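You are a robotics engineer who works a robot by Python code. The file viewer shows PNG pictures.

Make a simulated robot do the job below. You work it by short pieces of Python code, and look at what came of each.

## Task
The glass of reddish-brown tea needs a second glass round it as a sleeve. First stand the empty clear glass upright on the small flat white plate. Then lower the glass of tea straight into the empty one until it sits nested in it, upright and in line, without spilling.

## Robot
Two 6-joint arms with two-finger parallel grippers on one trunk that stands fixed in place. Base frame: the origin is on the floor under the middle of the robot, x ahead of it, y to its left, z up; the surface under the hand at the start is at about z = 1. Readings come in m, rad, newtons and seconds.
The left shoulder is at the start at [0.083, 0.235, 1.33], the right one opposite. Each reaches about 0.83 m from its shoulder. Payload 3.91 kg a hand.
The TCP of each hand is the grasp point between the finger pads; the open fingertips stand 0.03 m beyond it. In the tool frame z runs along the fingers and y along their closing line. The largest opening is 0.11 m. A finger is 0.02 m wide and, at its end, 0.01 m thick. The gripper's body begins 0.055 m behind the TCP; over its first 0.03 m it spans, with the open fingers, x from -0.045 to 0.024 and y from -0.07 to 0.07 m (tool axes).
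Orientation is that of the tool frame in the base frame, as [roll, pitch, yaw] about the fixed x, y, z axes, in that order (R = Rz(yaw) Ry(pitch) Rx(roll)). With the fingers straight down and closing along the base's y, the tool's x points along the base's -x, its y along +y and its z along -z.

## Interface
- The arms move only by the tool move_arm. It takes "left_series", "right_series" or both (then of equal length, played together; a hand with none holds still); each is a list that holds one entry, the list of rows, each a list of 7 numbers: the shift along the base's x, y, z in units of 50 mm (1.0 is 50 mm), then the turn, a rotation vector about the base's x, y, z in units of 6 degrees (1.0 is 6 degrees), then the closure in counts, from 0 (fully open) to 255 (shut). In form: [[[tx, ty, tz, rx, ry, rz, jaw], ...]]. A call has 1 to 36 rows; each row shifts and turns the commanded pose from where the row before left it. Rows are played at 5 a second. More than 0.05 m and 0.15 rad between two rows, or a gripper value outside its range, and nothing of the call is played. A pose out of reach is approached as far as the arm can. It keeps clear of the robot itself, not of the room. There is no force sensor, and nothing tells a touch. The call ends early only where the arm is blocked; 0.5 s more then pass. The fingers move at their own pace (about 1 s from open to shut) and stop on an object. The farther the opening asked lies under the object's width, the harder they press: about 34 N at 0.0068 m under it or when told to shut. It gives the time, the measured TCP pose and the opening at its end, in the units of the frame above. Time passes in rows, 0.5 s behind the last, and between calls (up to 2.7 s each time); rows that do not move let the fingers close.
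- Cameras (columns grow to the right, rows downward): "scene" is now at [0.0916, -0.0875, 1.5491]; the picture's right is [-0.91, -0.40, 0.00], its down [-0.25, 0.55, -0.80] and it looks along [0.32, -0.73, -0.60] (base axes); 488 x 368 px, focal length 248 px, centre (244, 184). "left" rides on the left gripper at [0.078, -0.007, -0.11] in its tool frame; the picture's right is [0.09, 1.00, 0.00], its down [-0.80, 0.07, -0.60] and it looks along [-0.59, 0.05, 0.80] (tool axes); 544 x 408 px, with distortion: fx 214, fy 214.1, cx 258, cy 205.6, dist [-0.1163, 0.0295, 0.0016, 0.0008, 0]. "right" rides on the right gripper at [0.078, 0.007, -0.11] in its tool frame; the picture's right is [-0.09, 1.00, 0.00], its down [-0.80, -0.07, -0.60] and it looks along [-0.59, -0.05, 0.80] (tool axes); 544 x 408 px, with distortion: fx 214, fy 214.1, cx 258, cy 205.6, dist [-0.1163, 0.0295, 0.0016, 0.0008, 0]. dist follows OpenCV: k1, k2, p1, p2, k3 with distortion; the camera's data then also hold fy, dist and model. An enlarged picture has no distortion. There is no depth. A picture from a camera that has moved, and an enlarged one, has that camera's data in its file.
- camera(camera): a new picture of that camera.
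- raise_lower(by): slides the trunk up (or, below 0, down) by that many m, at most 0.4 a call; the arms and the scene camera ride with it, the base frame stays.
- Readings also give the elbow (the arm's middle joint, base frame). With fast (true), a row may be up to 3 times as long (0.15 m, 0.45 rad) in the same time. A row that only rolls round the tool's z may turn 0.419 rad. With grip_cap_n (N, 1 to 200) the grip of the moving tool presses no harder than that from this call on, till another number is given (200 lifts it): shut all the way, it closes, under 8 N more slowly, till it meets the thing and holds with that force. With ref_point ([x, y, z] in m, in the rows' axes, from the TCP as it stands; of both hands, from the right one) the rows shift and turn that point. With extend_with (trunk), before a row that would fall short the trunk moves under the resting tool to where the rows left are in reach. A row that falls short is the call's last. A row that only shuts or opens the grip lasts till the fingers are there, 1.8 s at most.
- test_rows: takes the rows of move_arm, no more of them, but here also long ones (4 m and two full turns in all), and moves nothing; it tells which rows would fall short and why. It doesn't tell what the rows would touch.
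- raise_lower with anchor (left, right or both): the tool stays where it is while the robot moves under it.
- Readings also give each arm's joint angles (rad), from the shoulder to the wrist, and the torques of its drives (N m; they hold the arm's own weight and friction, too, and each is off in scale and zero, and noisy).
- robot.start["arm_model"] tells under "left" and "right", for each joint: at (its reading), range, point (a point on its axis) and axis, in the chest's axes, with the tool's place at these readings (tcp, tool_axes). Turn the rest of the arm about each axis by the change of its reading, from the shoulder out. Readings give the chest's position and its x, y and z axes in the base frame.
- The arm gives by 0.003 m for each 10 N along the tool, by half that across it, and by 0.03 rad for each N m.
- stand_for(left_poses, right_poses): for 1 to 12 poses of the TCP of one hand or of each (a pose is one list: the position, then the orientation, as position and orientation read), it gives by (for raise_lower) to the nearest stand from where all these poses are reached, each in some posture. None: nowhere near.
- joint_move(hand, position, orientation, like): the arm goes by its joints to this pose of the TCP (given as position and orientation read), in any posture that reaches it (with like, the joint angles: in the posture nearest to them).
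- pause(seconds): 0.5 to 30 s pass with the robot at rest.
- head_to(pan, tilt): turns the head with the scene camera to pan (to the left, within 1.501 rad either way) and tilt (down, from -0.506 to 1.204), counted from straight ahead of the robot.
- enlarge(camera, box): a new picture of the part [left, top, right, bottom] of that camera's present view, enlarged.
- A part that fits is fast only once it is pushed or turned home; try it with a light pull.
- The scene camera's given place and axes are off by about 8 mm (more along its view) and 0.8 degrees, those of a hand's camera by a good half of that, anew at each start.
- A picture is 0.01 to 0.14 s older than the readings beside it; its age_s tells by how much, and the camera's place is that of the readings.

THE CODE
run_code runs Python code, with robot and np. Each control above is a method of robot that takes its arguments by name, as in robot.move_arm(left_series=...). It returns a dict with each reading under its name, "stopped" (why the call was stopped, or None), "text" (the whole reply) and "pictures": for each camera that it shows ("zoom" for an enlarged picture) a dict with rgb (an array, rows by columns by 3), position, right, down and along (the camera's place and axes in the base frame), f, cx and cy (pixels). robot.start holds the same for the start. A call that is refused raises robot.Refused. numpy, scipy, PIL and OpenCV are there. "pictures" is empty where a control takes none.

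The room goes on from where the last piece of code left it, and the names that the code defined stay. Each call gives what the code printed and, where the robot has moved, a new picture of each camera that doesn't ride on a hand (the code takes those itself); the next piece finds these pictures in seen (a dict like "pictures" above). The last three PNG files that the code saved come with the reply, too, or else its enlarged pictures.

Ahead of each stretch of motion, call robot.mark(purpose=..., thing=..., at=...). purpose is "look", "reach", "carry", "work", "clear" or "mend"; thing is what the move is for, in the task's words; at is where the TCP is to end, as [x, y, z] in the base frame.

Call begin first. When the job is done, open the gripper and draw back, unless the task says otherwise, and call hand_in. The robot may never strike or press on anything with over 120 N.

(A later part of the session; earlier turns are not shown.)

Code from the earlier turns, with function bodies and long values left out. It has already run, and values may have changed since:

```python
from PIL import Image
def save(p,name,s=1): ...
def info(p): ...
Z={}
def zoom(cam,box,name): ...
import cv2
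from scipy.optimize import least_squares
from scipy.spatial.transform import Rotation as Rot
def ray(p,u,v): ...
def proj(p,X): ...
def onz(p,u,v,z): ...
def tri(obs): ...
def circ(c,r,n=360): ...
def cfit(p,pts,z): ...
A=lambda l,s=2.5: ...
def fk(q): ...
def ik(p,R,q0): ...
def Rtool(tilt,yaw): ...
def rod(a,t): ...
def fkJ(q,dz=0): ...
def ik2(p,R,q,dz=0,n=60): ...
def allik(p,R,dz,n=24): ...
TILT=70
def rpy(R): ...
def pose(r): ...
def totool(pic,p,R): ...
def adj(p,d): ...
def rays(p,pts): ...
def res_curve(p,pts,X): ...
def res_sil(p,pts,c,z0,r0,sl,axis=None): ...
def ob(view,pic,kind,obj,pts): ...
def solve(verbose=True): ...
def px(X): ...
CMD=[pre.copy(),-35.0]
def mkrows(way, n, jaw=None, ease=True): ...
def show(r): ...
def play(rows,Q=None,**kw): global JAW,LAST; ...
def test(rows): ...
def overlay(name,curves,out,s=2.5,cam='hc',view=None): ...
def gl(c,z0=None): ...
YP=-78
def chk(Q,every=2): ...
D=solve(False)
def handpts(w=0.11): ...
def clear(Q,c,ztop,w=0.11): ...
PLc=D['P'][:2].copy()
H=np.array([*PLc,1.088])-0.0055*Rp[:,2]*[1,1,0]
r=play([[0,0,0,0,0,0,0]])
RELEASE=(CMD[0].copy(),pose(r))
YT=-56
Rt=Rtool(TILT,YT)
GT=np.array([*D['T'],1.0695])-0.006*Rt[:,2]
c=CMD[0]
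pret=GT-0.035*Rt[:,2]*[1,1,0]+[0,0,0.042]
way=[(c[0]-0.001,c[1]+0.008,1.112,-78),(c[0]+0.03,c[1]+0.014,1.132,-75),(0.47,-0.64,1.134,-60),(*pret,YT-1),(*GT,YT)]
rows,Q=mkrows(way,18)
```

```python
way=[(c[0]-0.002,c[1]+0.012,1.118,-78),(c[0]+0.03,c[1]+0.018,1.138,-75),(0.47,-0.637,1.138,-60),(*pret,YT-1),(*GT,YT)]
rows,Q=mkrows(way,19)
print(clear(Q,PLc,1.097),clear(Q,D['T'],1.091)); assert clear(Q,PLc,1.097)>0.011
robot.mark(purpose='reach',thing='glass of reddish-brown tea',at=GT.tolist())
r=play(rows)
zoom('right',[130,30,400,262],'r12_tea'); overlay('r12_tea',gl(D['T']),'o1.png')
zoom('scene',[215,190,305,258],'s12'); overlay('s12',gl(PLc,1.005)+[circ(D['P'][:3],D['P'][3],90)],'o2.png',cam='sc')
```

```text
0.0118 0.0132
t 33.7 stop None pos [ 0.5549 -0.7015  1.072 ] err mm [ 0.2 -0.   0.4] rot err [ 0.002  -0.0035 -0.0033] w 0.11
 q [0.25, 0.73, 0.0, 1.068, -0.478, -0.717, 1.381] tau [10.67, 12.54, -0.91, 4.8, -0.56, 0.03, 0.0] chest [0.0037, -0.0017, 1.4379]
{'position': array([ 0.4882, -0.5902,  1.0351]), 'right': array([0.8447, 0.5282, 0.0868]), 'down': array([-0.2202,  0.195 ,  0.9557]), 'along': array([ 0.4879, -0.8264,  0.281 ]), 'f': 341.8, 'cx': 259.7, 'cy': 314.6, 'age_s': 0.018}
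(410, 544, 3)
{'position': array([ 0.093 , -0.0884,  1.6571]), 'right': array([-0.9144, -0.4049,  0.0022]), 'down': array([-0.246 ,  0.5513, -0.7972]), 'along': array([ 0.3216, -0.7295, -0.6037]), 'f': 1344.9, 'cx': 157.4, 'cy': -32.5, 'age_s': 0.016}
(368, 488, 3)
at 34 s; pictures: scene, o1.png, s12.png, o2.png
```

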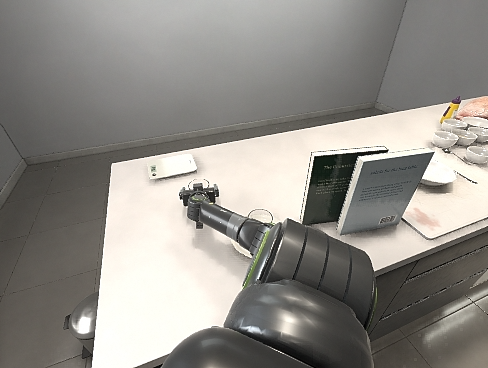

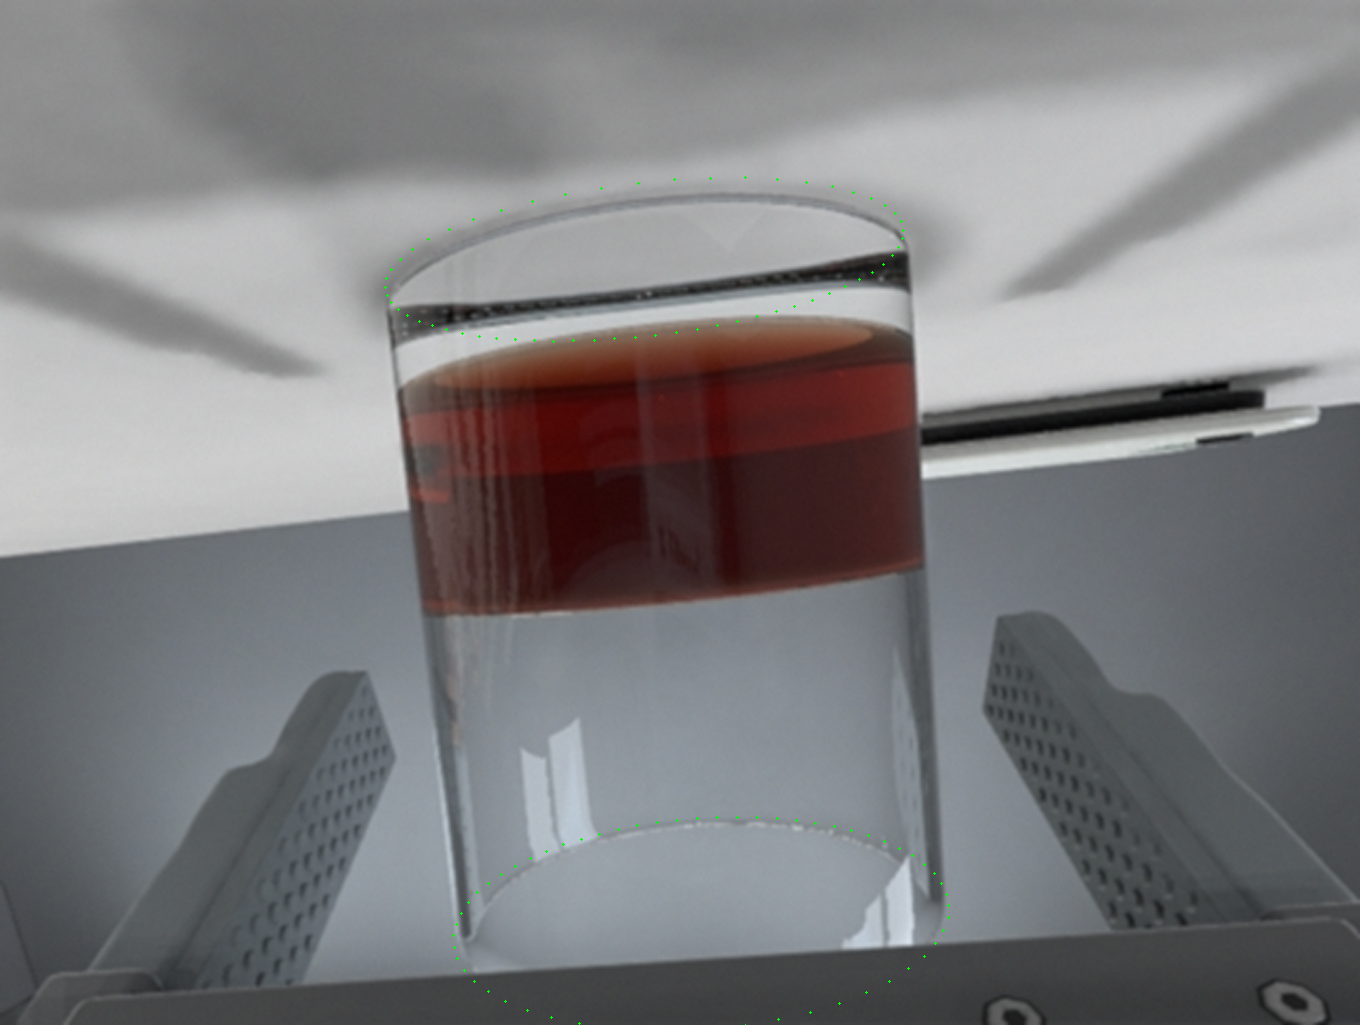

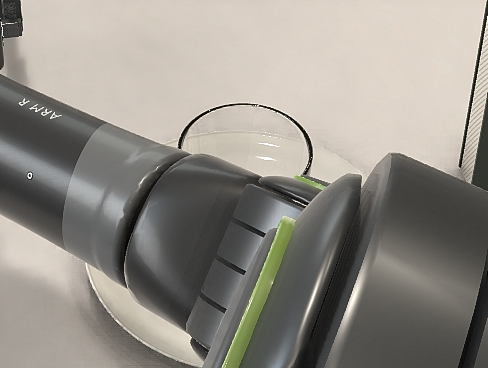

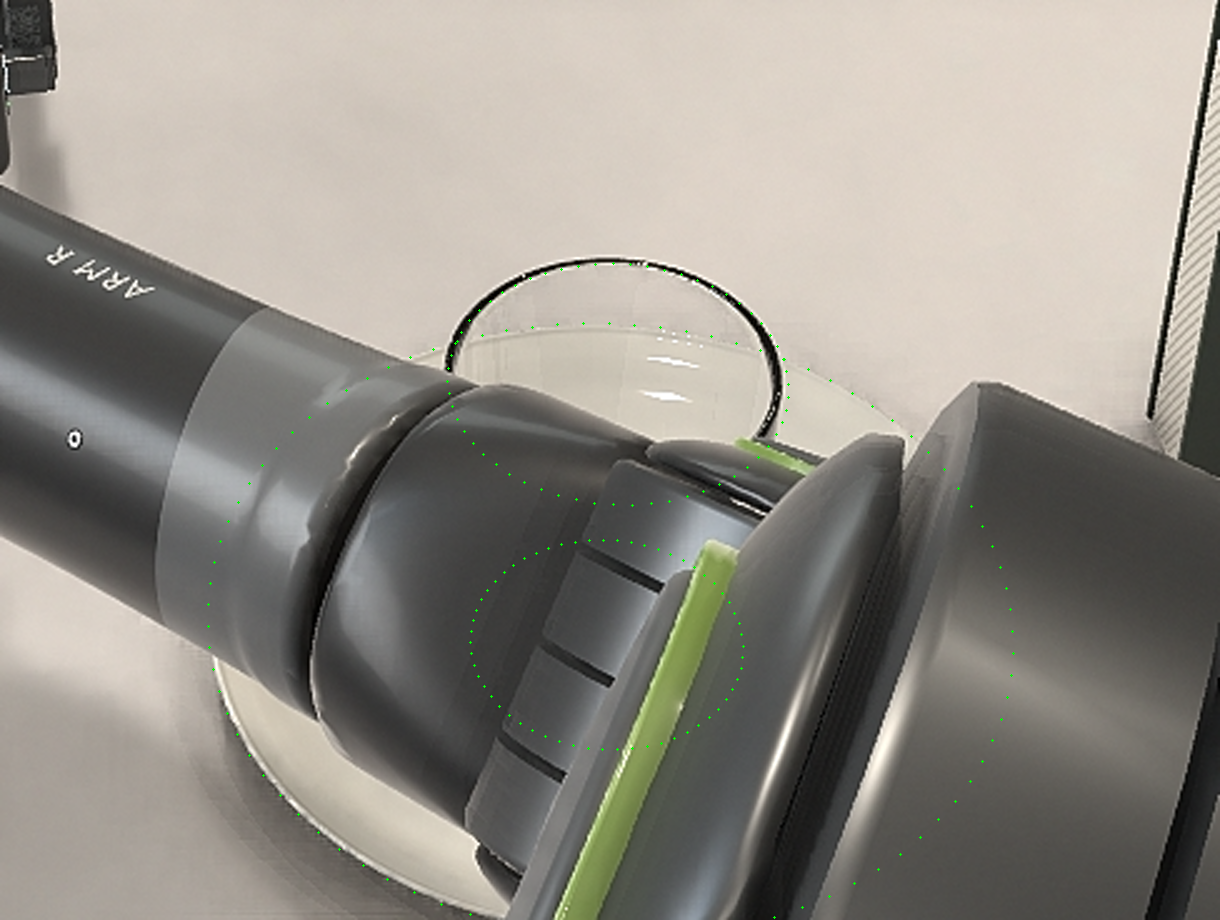

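```python
r=play([[0,0,0,0,0,0,255]])
zoom('right',[130,30,400,262],'r13_tea')
assert 0.076<r['right_grip_width']<0.080
robot.mark(purpose='carry',thing='glass of reddish-brown tea',at=[float(H[0]),float(H[1]),1.125])
rows,Q=mkrows([(*(CMD[0]+[0,0,0.010]),YT)],3)
r=play(rows)
zoom('right',[130,30,400,262],'r14_tea'); save(Z['r14_tea'],'r14_tea.png',2.5)
Image.fromarray(np.hstack([Z['r13_tea']['rgb'],Z['r14_tea']['rgb']])).resize((544*3,615),Image.LANCZOS).save('cmp.png')
```

```text
t 35.5 stop None pos [ 0.5548 -0.7014  1.0716] err mm [0.1 0.1 0. ] rot err [ 0.0058  0.0016 -0.002 ] w 0.0765
 q [0.25, 0.731, 0.0, 1.072, -0.468, -0.721, 1.372] tau [11.66, 14.41, -0.89, 4.7, -0.92, 0.16, 0.02] chest [0.0039, -0.0019, 1.4379]
{'position': array([ 0.4868, -0.59  ,  1.0347]), 'right': array([0.8436, 0.5304, 0.0847]), 'down': array([-0.2166,  0.1916,  0.9573]), 'along': array([ 0.4915, -0.8258,  0.2764]), 'f': 341.8, 'cx': 259.7, 'cy': 314.6, 'age_s': 0.022}
(410, 544, 3)
t 36.7 stop None pos [ 0.554  -0.7015  1.0828] err mm [-0.7 -0.   1.2] rot err [-0.0017  0.0003 -0.0026] w 0.0765
 q [0.239, 0.747, 0.0, 1.115, -0.44, -0.75, 1.347] tau [11.94, 14.36, -0.91, 5.32, -1.16, 0.37, 0.05] chest [0.0055, -0.0013, 1.4365]
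{'position': array([ 0.4873, -0.5906,  1.0461]), 'right': array([0.8452, 0.5281, 0.081 ]), 'down': array([-0.216 ,  0.1989,  0.9559]), 'along': array([ 0.4887, -0.8256,  0.2822]), 'f': 341.8, 'cx': 259.7, 'cy': 314.6, 'age_s': 0.042}
(410, 544, 3)
at 37 s; pictures: scene, r13_tea.png, r14_tea.png, cmp.png
```

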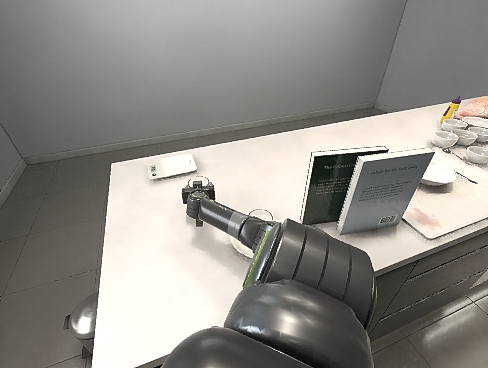

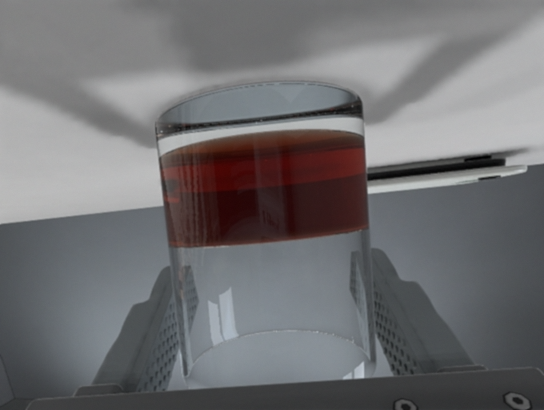

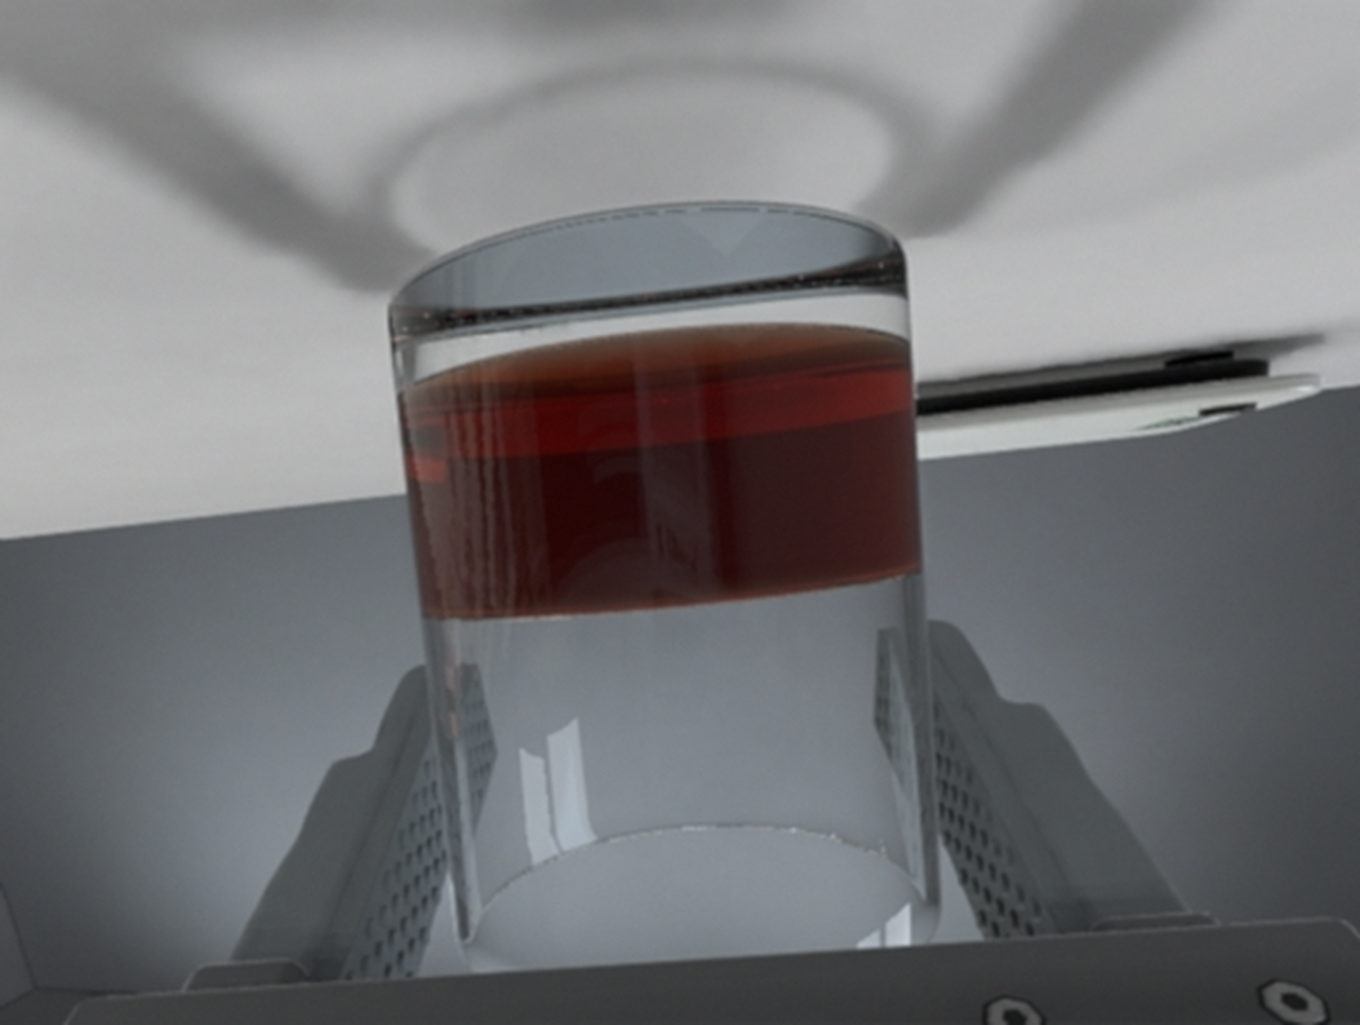

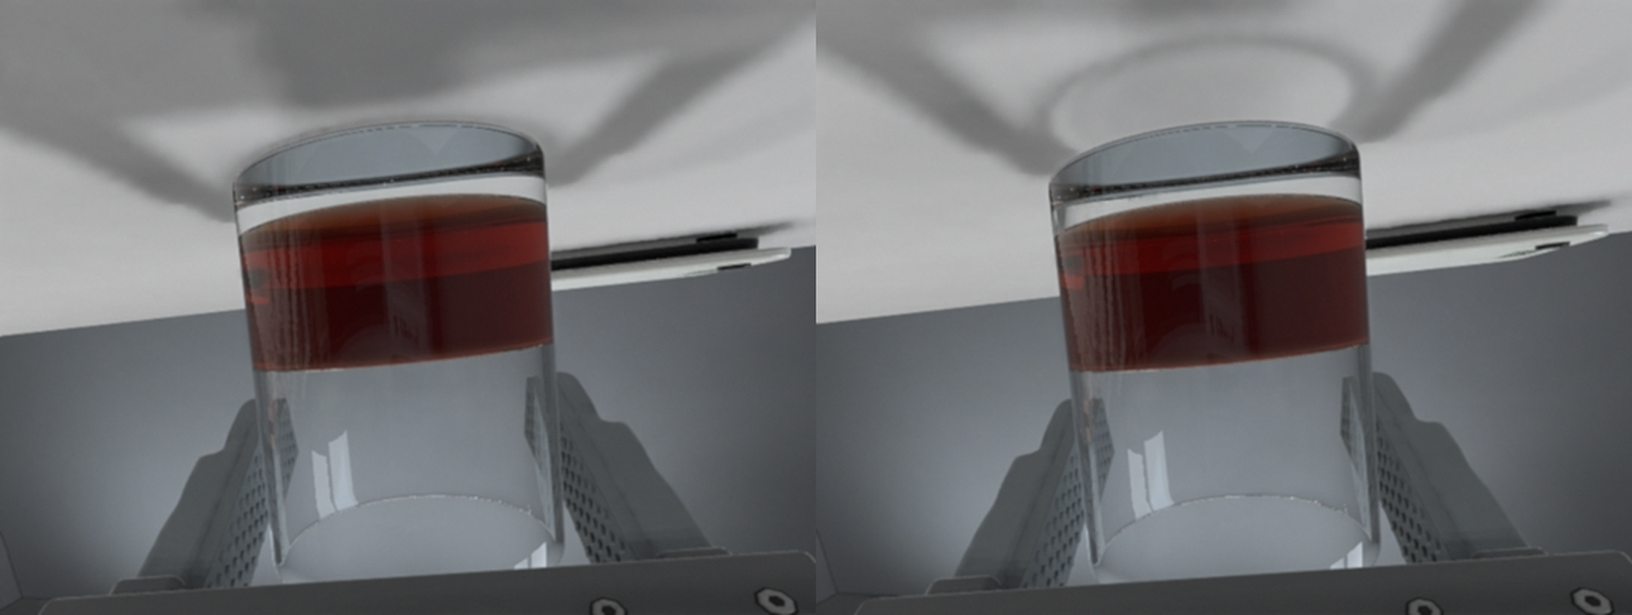

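```python
# hand camera in the tool frame (mean of nominal mounts), then in a level frame at the TCP (yaw 0)
MP=np.array([0.078,0.007,-0.11]); 
MB=np.c_[[-0.0882,0.9961,0],[-0.7996,-0.0708,-0.5963],[-0.594,-0.0525,0.8027]]; u_,_,vt=np.linalg.svd(MB); MB=u_@vt
R0=Rtool(TILT,0)
def lev(name):
    p=dict(Z[name]); p['position']=R0@MP; p['right'],p['down'],p['along']=(R0@MB).T; return adj(p,D['hc'])
def gfit(obs,x0,tiltfree=False):
    h,rt,rb,rbb=[D[k][0] for k in ['h','rt','rb','rbb']]
    def f(x):
        Ax=Rot.from_rotvec([x[3],x[4],0]).as_matrix(); out=[]
        for nm,kind,pts in obs:
            p=lev(nm)
            if kind=='sil': out.append(res_sil(p,pts,x[:2],x[2],rb,(rt-rb)/h,Ax))
            elif kind=='base': out.append(res_curve(p,pts,circ([0,0,0],rbb,180)@Ax.T+x[:3]))
            elif kind=='rim': out.append(res_curve(p,pts,circ([0,0,h],rt,180)@Ax.T+x[:3]))
        out.append(x[3:5]/(0.02 if tiltfree else 0.0005)); return np.concatenate(out)
    s=least_squares(f,np.r_[x0,0,0],x_scale=[.001]*3+[.01]*2); sd=np.sqrt(np.diag(np.linalg.inv(s.jac.T@s.jac)))
    print('base centre mm',(s.x[:3]*1000).round(1),'tilt deg',np.degrees(s.x[3:]).round(2),'sd',(sd[:3]*1000).round(2),np.degrees(sd[3:]).round(2),'rms',s.fun.std().round(2)); return s.x
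oE=[('r11_empty','sil',A([(391,300),(400,390),(411,520),(455,910),(908,245),(912,330),(919,465),(930,680),(942,880)])),
    ('r11_top','sil',A([(218,60),(291,715),(1106,100),(1121,380),(1135,680)])),
    ('r11_base','sil',A([(242,720),(256,850),(272,1010),(1171,630),(1181,820),(1192,1000)])),
    ('r11_base','base',A([(270,645),(350,597),(450,560),(600,526),(750,509),(880,506),(1000,516),(1100,546),(1150,579)])),
    ('r11_top','rim',A([(305,785),(350,822),(1085,778),(1120,742)]))]
oT=[('r14_tea','sil',A([(388,320),(397,400),(408,500),(422,615),(437,760),(450,900),(908,265),(912,340),(917,450),(923,570),(932,740),(941,890)])),
    ('r14_tea','base',A([(400,285),(450,254),(520,228),(620,207),(720,200),(800,205),(860,217),(895,236)]))]
for tf in (False,True):
    xE=gfit(oE,[0.006,0,-0.073],tf); xT=gfit(oT,[0.006,0,-0.073],tf)
print(RELEASE)
```

```text
base centre mm [  8.7   0.6 -72.2] tilt deg [0.01 0.  ] sd [0.13 0.06 0.06] [0.03 0.03] rms 0.66
base centre mm [  7.5   0.3 -70.2] tilt deg [ 0. -0.] sd [0.42 0.11 0.18] [0.03 0.03] rms 0.38
base centre mm [  8.7   0.6 -72.2] tilt deg [0.09 0.01] sd [0.24 0.09 0.07] [0.1  0.22] rms 0.65
base centre mm [  7.6   0.4 -70.1] tilt deg [ 0.08 -0.19] sd [0.47 0.18 0.24] [0.21 0.48] rms 0.36
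(array([ 0.2758, -0.6235,  1.0782]), (array([ 0.2762, -0.6231,  1.0787]), array([[-0.0753,  0.978 ,  0.1946],
       [ 0.3382,  0.2087, -0.9177],
       [-0.9381, -0.0033, -0.3464]])))
at 37 s; pictures: none, as the robot has not moved
```

```python
Rz=Rot.from_euler('z',YP,degrees=True).as_matrix()
N=RELEASE[0]+Rz@np.array([0.0012,0.0003,0]); N[2]=1.179; print(N)
c=CMD[0]
way=[(c[0]-0.02,c[1]+0.006,1.125,-57.5),(0.41,-0.657,1.186,-67),(N[0]+0.025,N[1]-0.004,1.193,-76.5),(*N,YP)]
rows,Q=mkrows(way,23); test(rows); chk(Q,2)
d=np.linalg.norm(Q[:,:2]-N[:2],axis=1); print(np.c_[d,Q[:,2]-0.0702-1.098][d<0.15])
```

```text
[ 0.2764 -0.6246  1.179 ]
every row is in reach
[  0.555  -0.701   1.082 -56.   ] [ 0.26  0.74  1.08 -0.45 -0.73  1.35] 0.0 el [ 0.18 -0.47  1.19]
[  0.553  -0.701   1.088 -56.147] [ 0.25  0.75  1.11 -0.43 -0.76  1.33] 0.0 el [ 0.18 -0.47  1.2 ]
[  0.546  -0.699   1.106 -56.657] [ 0.22  0.78  1.2  -0.37 -0.82  1.31] 0.0 el [ 0.17 -0.48  1.2 ]
[  0.532  -0.695   1.128 -57.713] [ 0.17  0.82  1.33 -0.32 -0.92  1.29] 0.0 el [ 0.15 -0.49  1.21]
[  0.506  -0.686   1.15  -59.668] [ 0.09  0.88  1.48 -0.27 -1.05  1.32] 0.0 el [ 0.13 -0.5   1.22]
[  0.467  -0.674   1.17  -62.572] [-0.02  0.95  1.67 -0.22 -1.21  1.39] 0.0 el [ 0.09 -0.52  1.24]
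[  0.423  -0.661   1.184 -65.98 ] [-0.14  1.03  1.83 -0.19 -1.36  1.49] 0.0 el [ 0.06 -0.54  1.26]
[  0.381  -0.649   1.189 -69.576] [-0.25  1.09  1.96 -0.18 -1.48  1.6 ] 0.0 el [ 0.04 -0.55  1.28]
[  0.341  -0.638   1.192 -73.267] [-0.36  1.14  2.07 -0.16 -1.59  1.71] 0.0 el [ 0.02 -0.55  1.3 ]
[  0.309  -0.63    1.193 -75.937] [-0.45  1.19  2.14 -0.15 -1.67  1.8 ] 0.0 el [ 0.   -0.56  1.32]
[  0.288  -0.626   1.188 -77.338] [-0.51  1.19  2.17 -0.16 -1.69  1.86] 0.0 el [-0.01 -0.56  1.33]
[  0.278  -0.625   1.18  -77.929] [-0.54  1.17  2.17 -0.19 -1.69  1.87] 0.0 el [-0.02 -0.55  1.32]
[  0.276  -0.625   1.179 -78.   ] [-0.54  1.16  2.17 -0.19 -1.69  1.87] 0.0 el [-0.02 -0.55  1.32]
[[0.1289 0.0187]
 [0.1071 0.0208]
 [0.0858 0.0225]
 [0.066  0.0237]
 [0.0483 0.0244]
 [0.0333 0.0247]
 [0.0212 0.0242]
 [0.0119 0.0196]
 [0.0053 0.0147]
 [0.0013 0.0117]
 [0.     0.0108]]
at 37 s; pictures: scene
```

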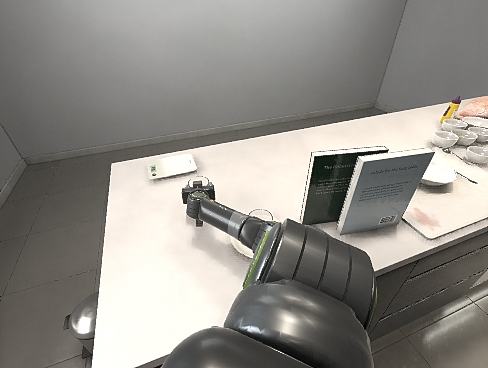

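```python
r=play(rows)
P15=robot.camera(camera='right')['pictures']['right']; save(P15,'right15.png',2)
zoom('right',[150,5,360,160],'r15_gap'); save(Z['r15_gap'],'r15_gap.png',2.5)
zoom('right',[130,30,400,262],'r15_tea'); save(Z['r15_tea'],'r15_tea.png',2.5)
```

```text
t 41.9 stop None pos [ 0.2765 -0.6258  1.1797] err mm [ 0.1 -1.2  0.7] rot err [ 0.007  -0.0005 -0.001 ] w 0.0765
 q [-0.552, 1.187, 0.0, 2.189, -0.175, -1.702, 1.892] tau [1.09, 12.4, -0.89, 2.83, -1.55, -0.56, 0.03] chest [0.003, -0.0023, 1.4372]
{'position': array([ 0.2566, -0.4967,  1.1438]), 'right': array([0.9812, 0.1736, 0.0841]), 'down': array([-0.128 ,  0.2592,  0.9573]), 'along': array([ 0.1443, -0.9501,  0.2766]), 'f': 486.6, 'cx': 280.6, 'cy': 513.7, 'age_s': 0.037}
(410, 544, 3)
{'position': array([ 0.2566, -0.4967,  1.1438]), 'right': array([0.9812, 0.1736, 0.0841]), 'down': array([-0.128 ,  0.2592,  0.9573]), 'along': array([ 0.1443, -0.9501,  0.2766]), 'f': 341.8, 'cx': 259.7, 'cy': 314.6, 'age_s': 0.037}
(410, 544, 3)
at 42 s; pictures: scene, right15.png, r15_gap.png, r15_tea.png
```

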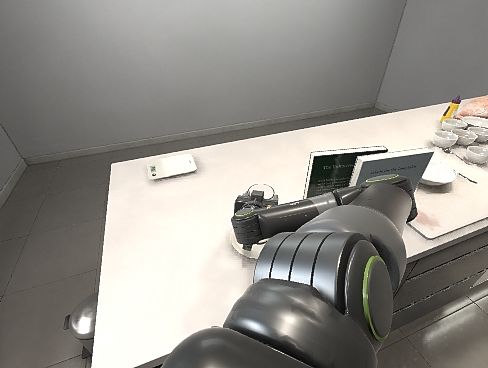

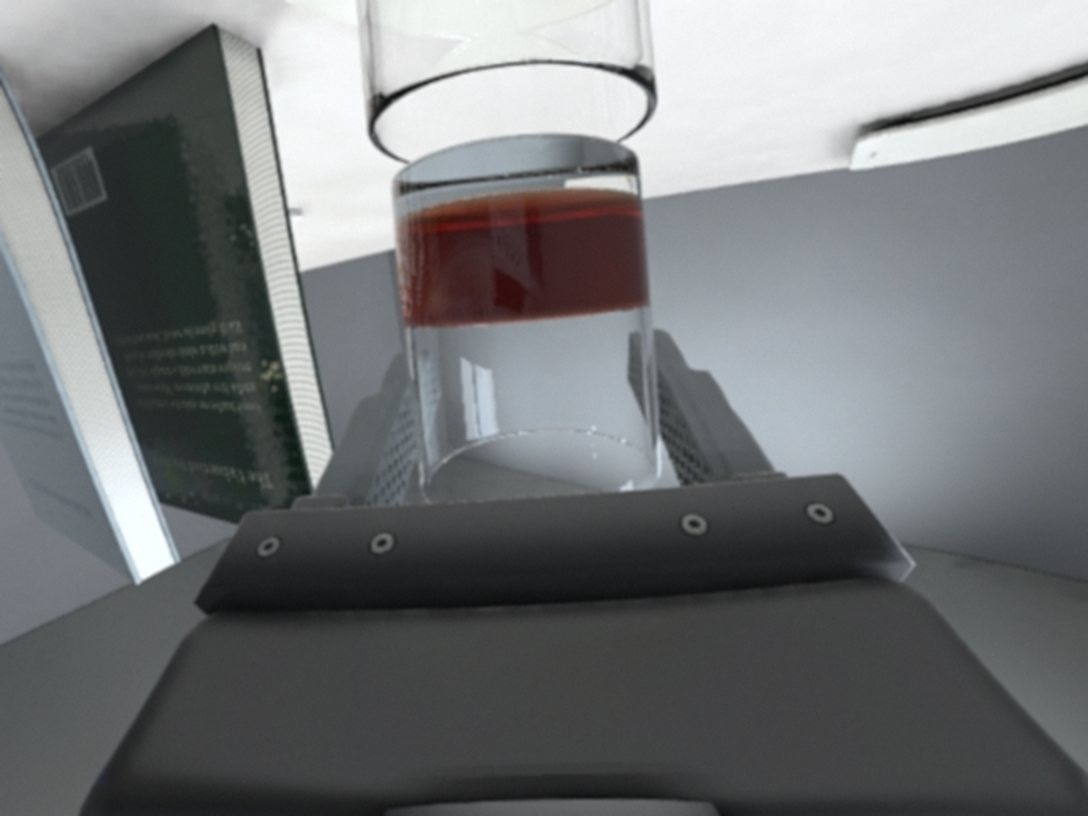

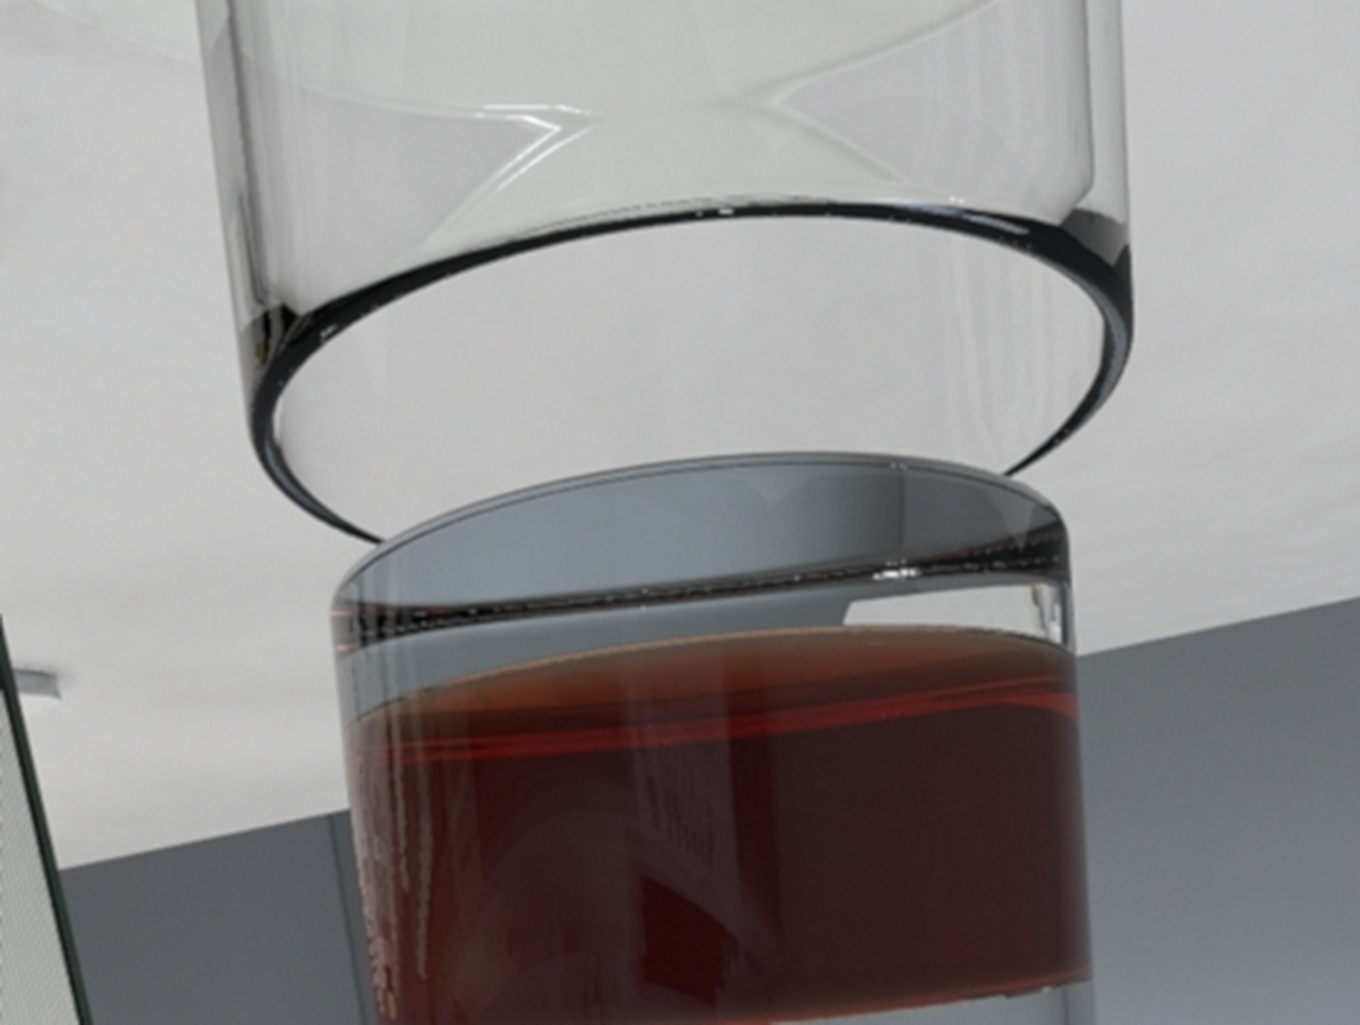

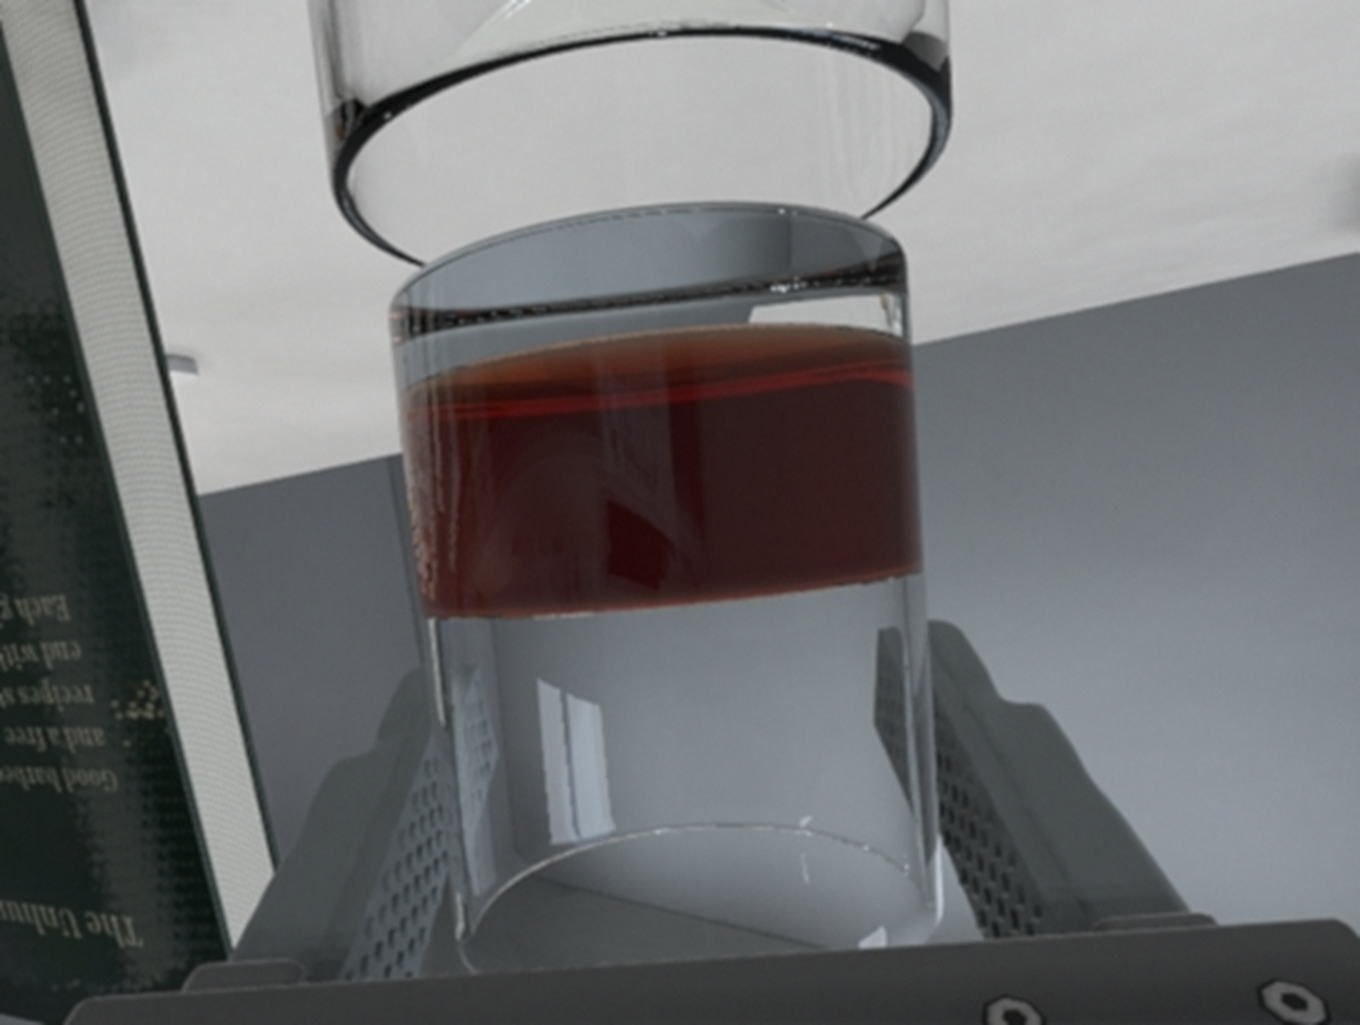

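```python
oE=[('r15_gap','sil',A([(196,10),(212,150),(230,290),(246,410),(1121,10),(1126,150),(1131,270)])),
    ('r15_gap','rim',A([(252,442),(275,487),(320,520),(370,541),(1015,475),(1070,437),(1115,385),(1133,330),(500,242),(620,212),(750,200),(880,203)]))]
oT=[('r15_gap','sil',A([(331,620),(340,720),(351,805),(366,940),(1069,540),(1077,655),(1084,800),(1092,970)])),
    ('r15_gap','base',A([(350,570),(400,534),(500,497),(620,468),(750,452),(870,454),(970,467),(1040,494)])),
    ('r15_tea','sil',A([(388,320),(402,455),(422,615),(908,265),(913,345),(923,570),(941,890)]))]
xE=gfit(oE,[0.008,0,-0.172]); xT=gfit(oT,[0.006,0,-0.073]); gfit(oE,[0.008,0,-0.172],True); gfit(oT,[0.006,0,-0.073],True)
def ovl(name,curves,out,s=2.5):
    p=lev(name); im=cv2.resize(p['rgb'],None,fx=s,fy=s,interpolation=cv2.INTER_CUBIC).copy()
    for X,col in curves:
        for u,v in proj(p,X)*s:
            if abs(u)<5000 and abs(v)<5000: cv2.circle(im,(int(round(u)),int(round(v))),1,col,-1)
    Image.fromarray(im).save(out)
h,rt,rb,rbb=[D[k][0] for k in ['h','rt','rb','rbb']]
ovl('r15_gap',[(circ(xE[:3]+[0,0,h],rt,120),(0,255,0)),(circ(xE[:3]+[0,0,h],rt-0.0025,120),(0,255,255)),(circ(xT[:3],rbb,120),(0,255,0)),(circ([xT[0],xT[1],xE[2]+h],rb,120),(255,0,0))],'o1.png')
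print('offset (forward,left) mm',(xE-xT)[:2]*1000,'gap',(xT[2]-xE[2]-h)*1000)
```

```text
base centre mm [   7.2    0.8 -173.8] tilt deg [-0.   -0.01] sd [0.24 0.09 0.11] [0.03 0.03] rms 0.58
base centre mm [  7.5   0.4 -70.1] tilt deg [-0. -0.] sd [0.3  0.08 0.12] [0.03 0.03] rms 0.4
base centre mm [   7.8    0.7 -173.7] tilt deg [-0.09 -0.27] sd [0.46 0.26 0.12] [0.18 0.17] rms 0.47
base centre mm [  7.6   0.4 -69.9] tilt deg [ 0.01 -0.35] sd [0.32 0.12 0.24] [0.21 0.47] rms 0.37
offset (forward,left) mm [-0.3316  0.4051] gap 12.102007697782247
at 42 s; pictures: o1.png
```

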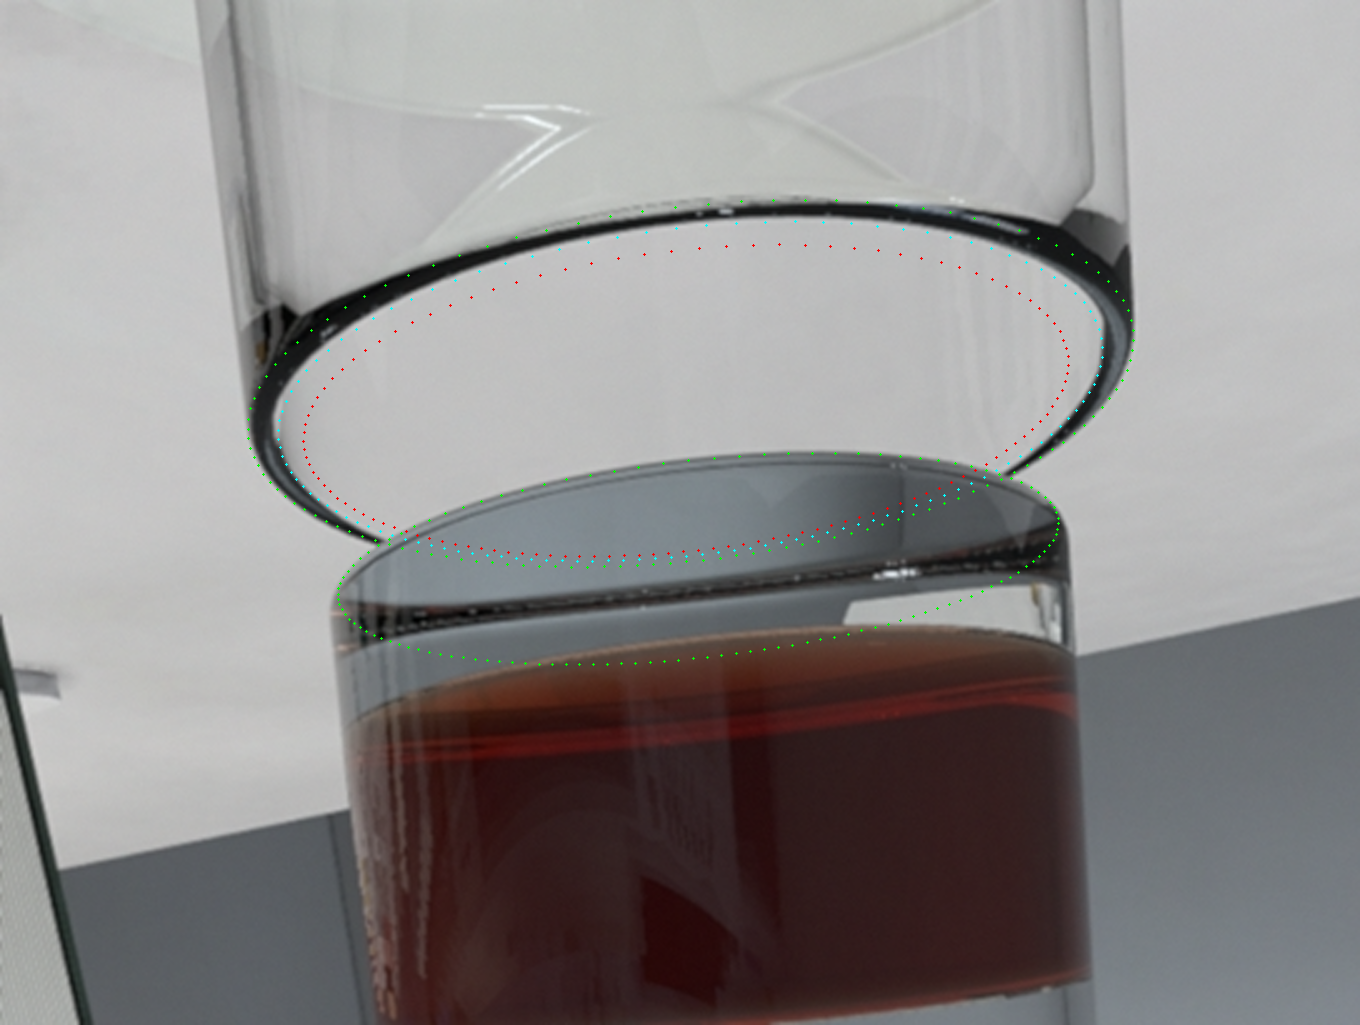

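```python
robot.mark(purpose='carry',thing='glass of reddish-brown tea',at=[float(N[0]),float(N[1]),1.12])
tgt=CMD[0]+Rz@np.array([-0.0003,0.0004,0])+[0,0,-0.042]
rows,Q=mkrows([(*tgt,YP)],11)
r=play(rows)
zoom('right',[150,5,360,200],'r16_gap'); save(Z['r16_gap'],'r16_gap.png',2.5)
zoom('right',[130,30,400,262],'r16_tea'); save(Z['r16_tea'],'r16_tea.png',2.5)
```

```text
t 44.5 stop None pos [ 0.2772 -0.6182  1.146 ] err mm [0.5 6.  9. ] rot err [-0.0154 -0.0058  0.0039] w 0.0762
 q [-0.499, 0.983, 0.0, 2.105, -0.353, -1.616, 1.761] tau [-2.36, 4.78, -0.91, 0.38, 2.35, 0.93, 0.05] chest [-0.0011, 0.0024, 1.4387]
{'position': array([ 0.2568, -0.4898,  1.1083]), 'right': array([0.9798, 0.1814, 0.0843]), 'down': array([-0.1334,  0.2786,  0.9511]), 'along': array([ 0.149 , -0.9431,  0.2971]), 'f': 397.8, 'cx': 279.0, 'cy': 419.9, 'age_s': 0.043}
(410, 544, 3)
{'position': array([ 0.2568, -0.4898,  1.1083]), 'right': array([0.9798, 0.1814, 0.0843]), 'down': array([-0.1334,  0.2786,  0.9511]), 'along': array([ 0.149 , -0.9431,  0.2971]), 'f': 341.8, 'cx': 259.7, 'cy': 314.6, 'age_s': 0.043}
(410, 544, 3)
at 45 s; pictures: scene, r16_gap.png, r16_tea.png
```

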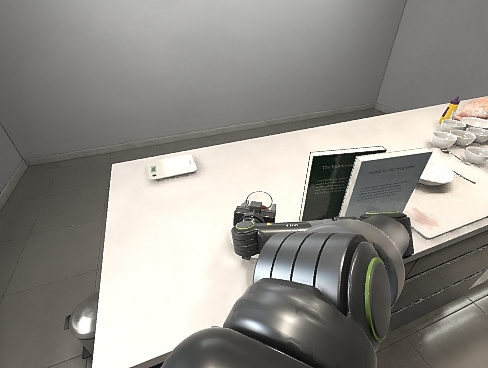

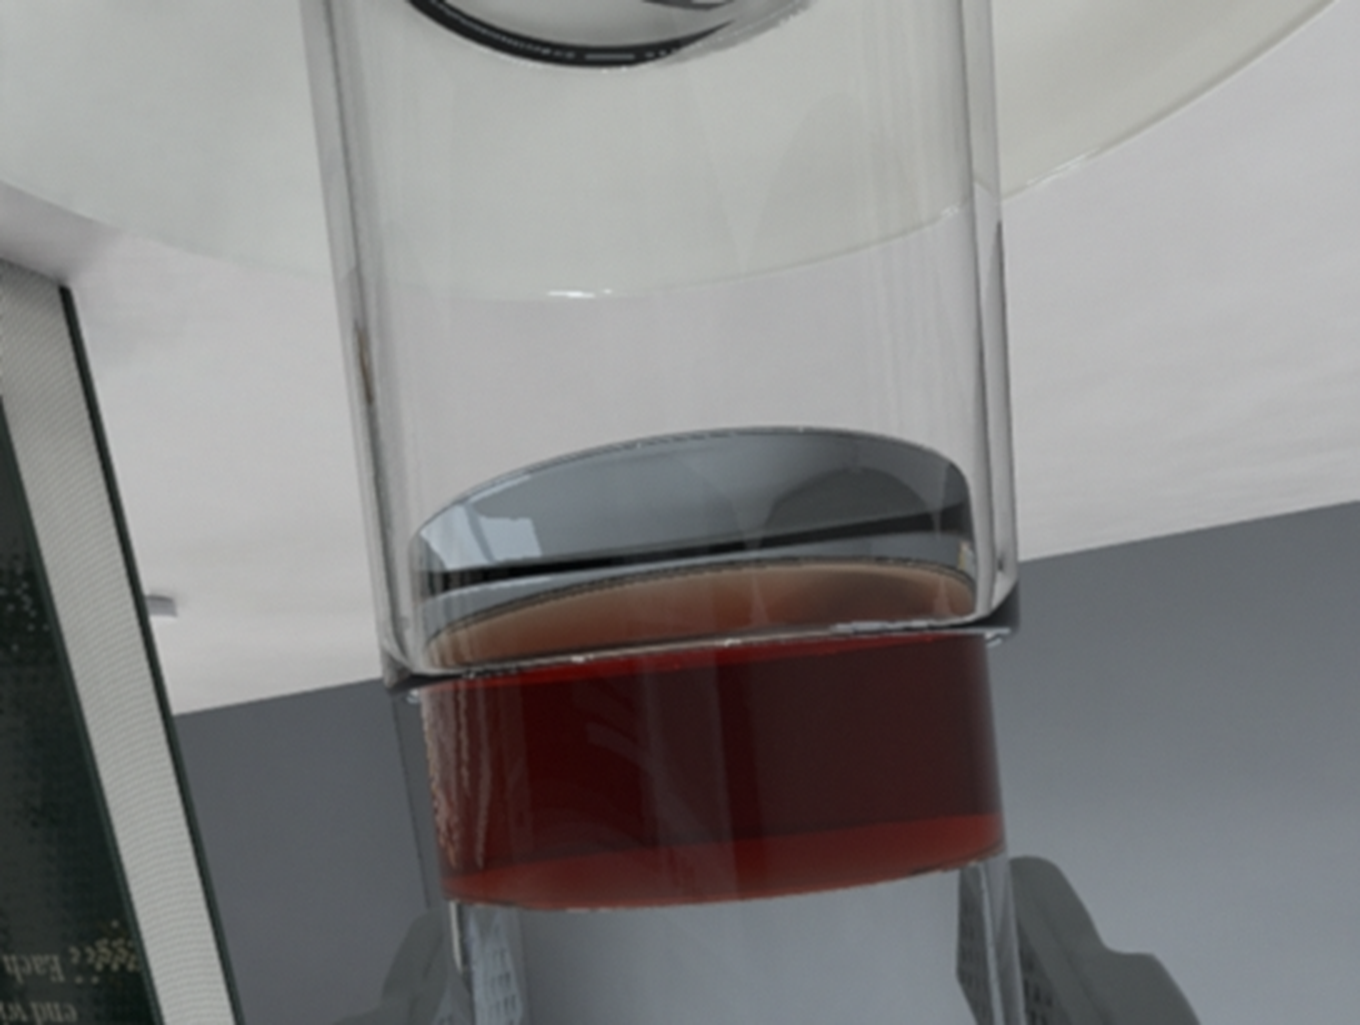

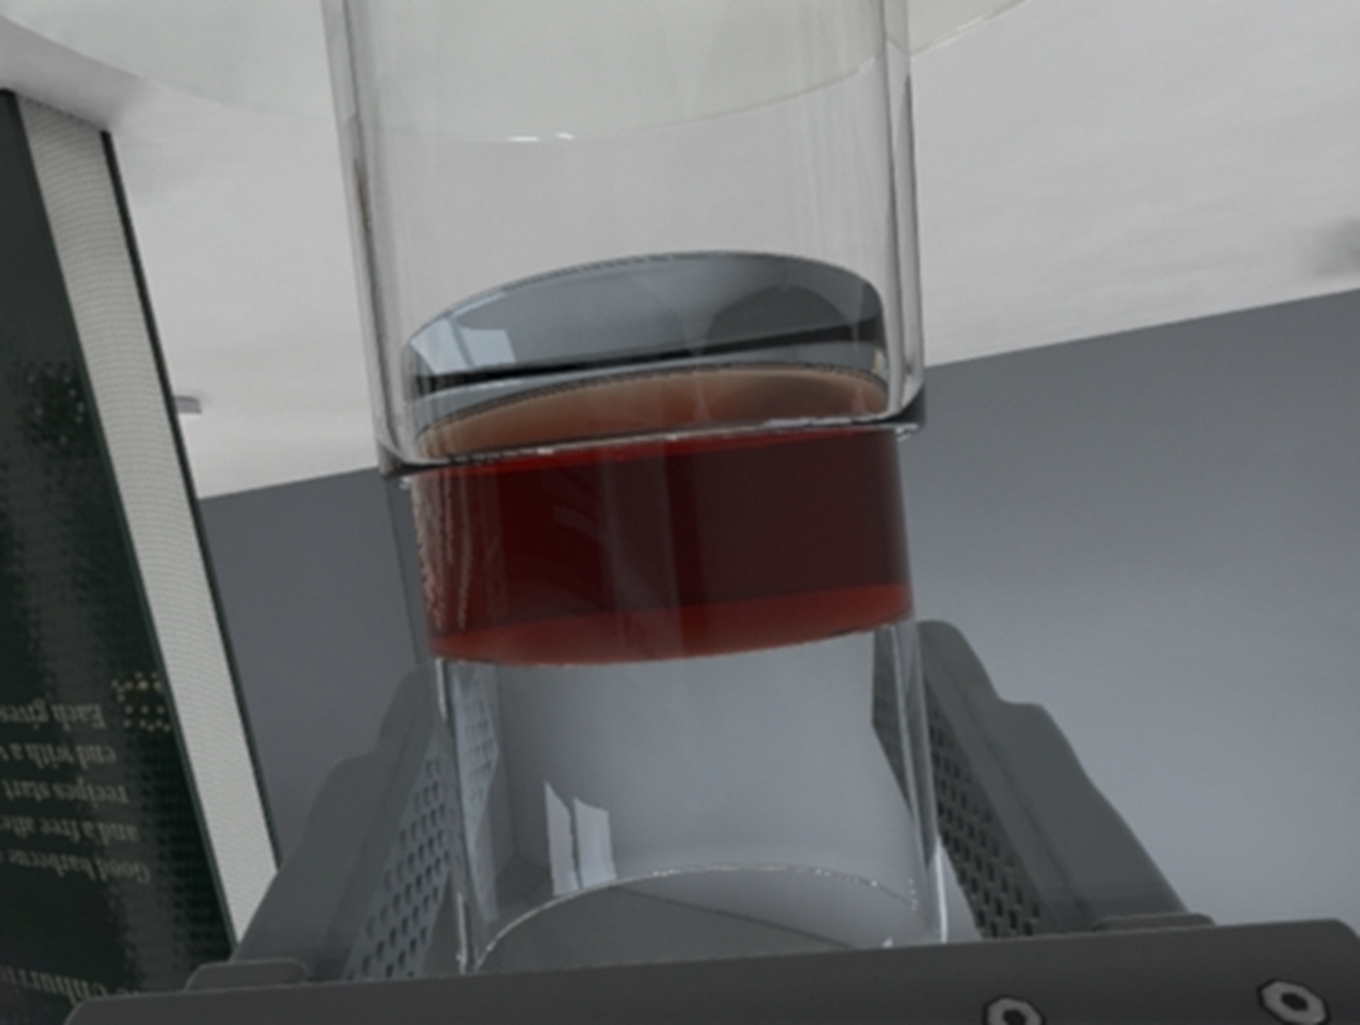

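```python
zoom('right',[175,85,265,150],'r16_L'); zoom('right',[255,75,345,140],'r16_R'); zoom('right',[170,150,360,262],'r16_top')
for n in ['r16_L','r16_R']: save(Z[n],n+'.png',2)
save(Z['r16_top'],'r16_top.png',2.5)
zoom('scene',[225,180,295,235],'s16')
save(Z['r16_L'],'a.png',2);save(Z['r16_R'],'b.png',2);save(Z['r16_top'],'c.png',2.5)
```

```text
{'position': array([ 0.2568, -0.4898,  1.1083]), 'right': array([0.9798, 0.1814, 0.0843]), 'down': array([-0.1334,  0.2786,  0.9511]), 'along': array([ 0.149 , -0.9431,  0.2971]), 'f': 1221.8, 'cx': 502.5, 'cy': 729.7, 'age_s': 0.043}
(410, 544, 3)
{'position': array([ 0.2568, -0.4898,  1.1083]), 'right': array([0.9798, 0.1814, 0.0843]), 'down': array([-0.1334,  0.2786,  0.9511]), 'along': array([ 0.149 , -0.9431,  0.2971]), 'f': 1202.6, 'cx': 20.7, 'cy': 782.9, 'age_s': 0.043}
(410, 544, 3)
{'position': array([ 0.2568, -0.4898,  1.1083]), 'right': array([0.9798, 0.1814, 0.0843]), 'down': array([-0.1334,  0.2786,  0.9511]), 'along': array([ 0.149 , -0.9431,  0.2971]), 'f': 593.4, 'cx': 251.3, 'cy': 203.9, 'age_s': 0.043}
(410, 544, 3)
{'position': array([ 0.0878, -0.0834,  1.6577]), 'right': array([-0.9145, -0.4047,  0.0005]), 'down': array([-0.2433,  0.5488, -0.7997]), 'along': array([ 0.3233, -0.7314, -0.6004]), 'f': 1662.8, 'cx': 136.9, 'cy': 26.8, 'age_s': 0.041}
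(368, 488, 3)
at 45 s; pictures: a.png, b.png, c.png
```

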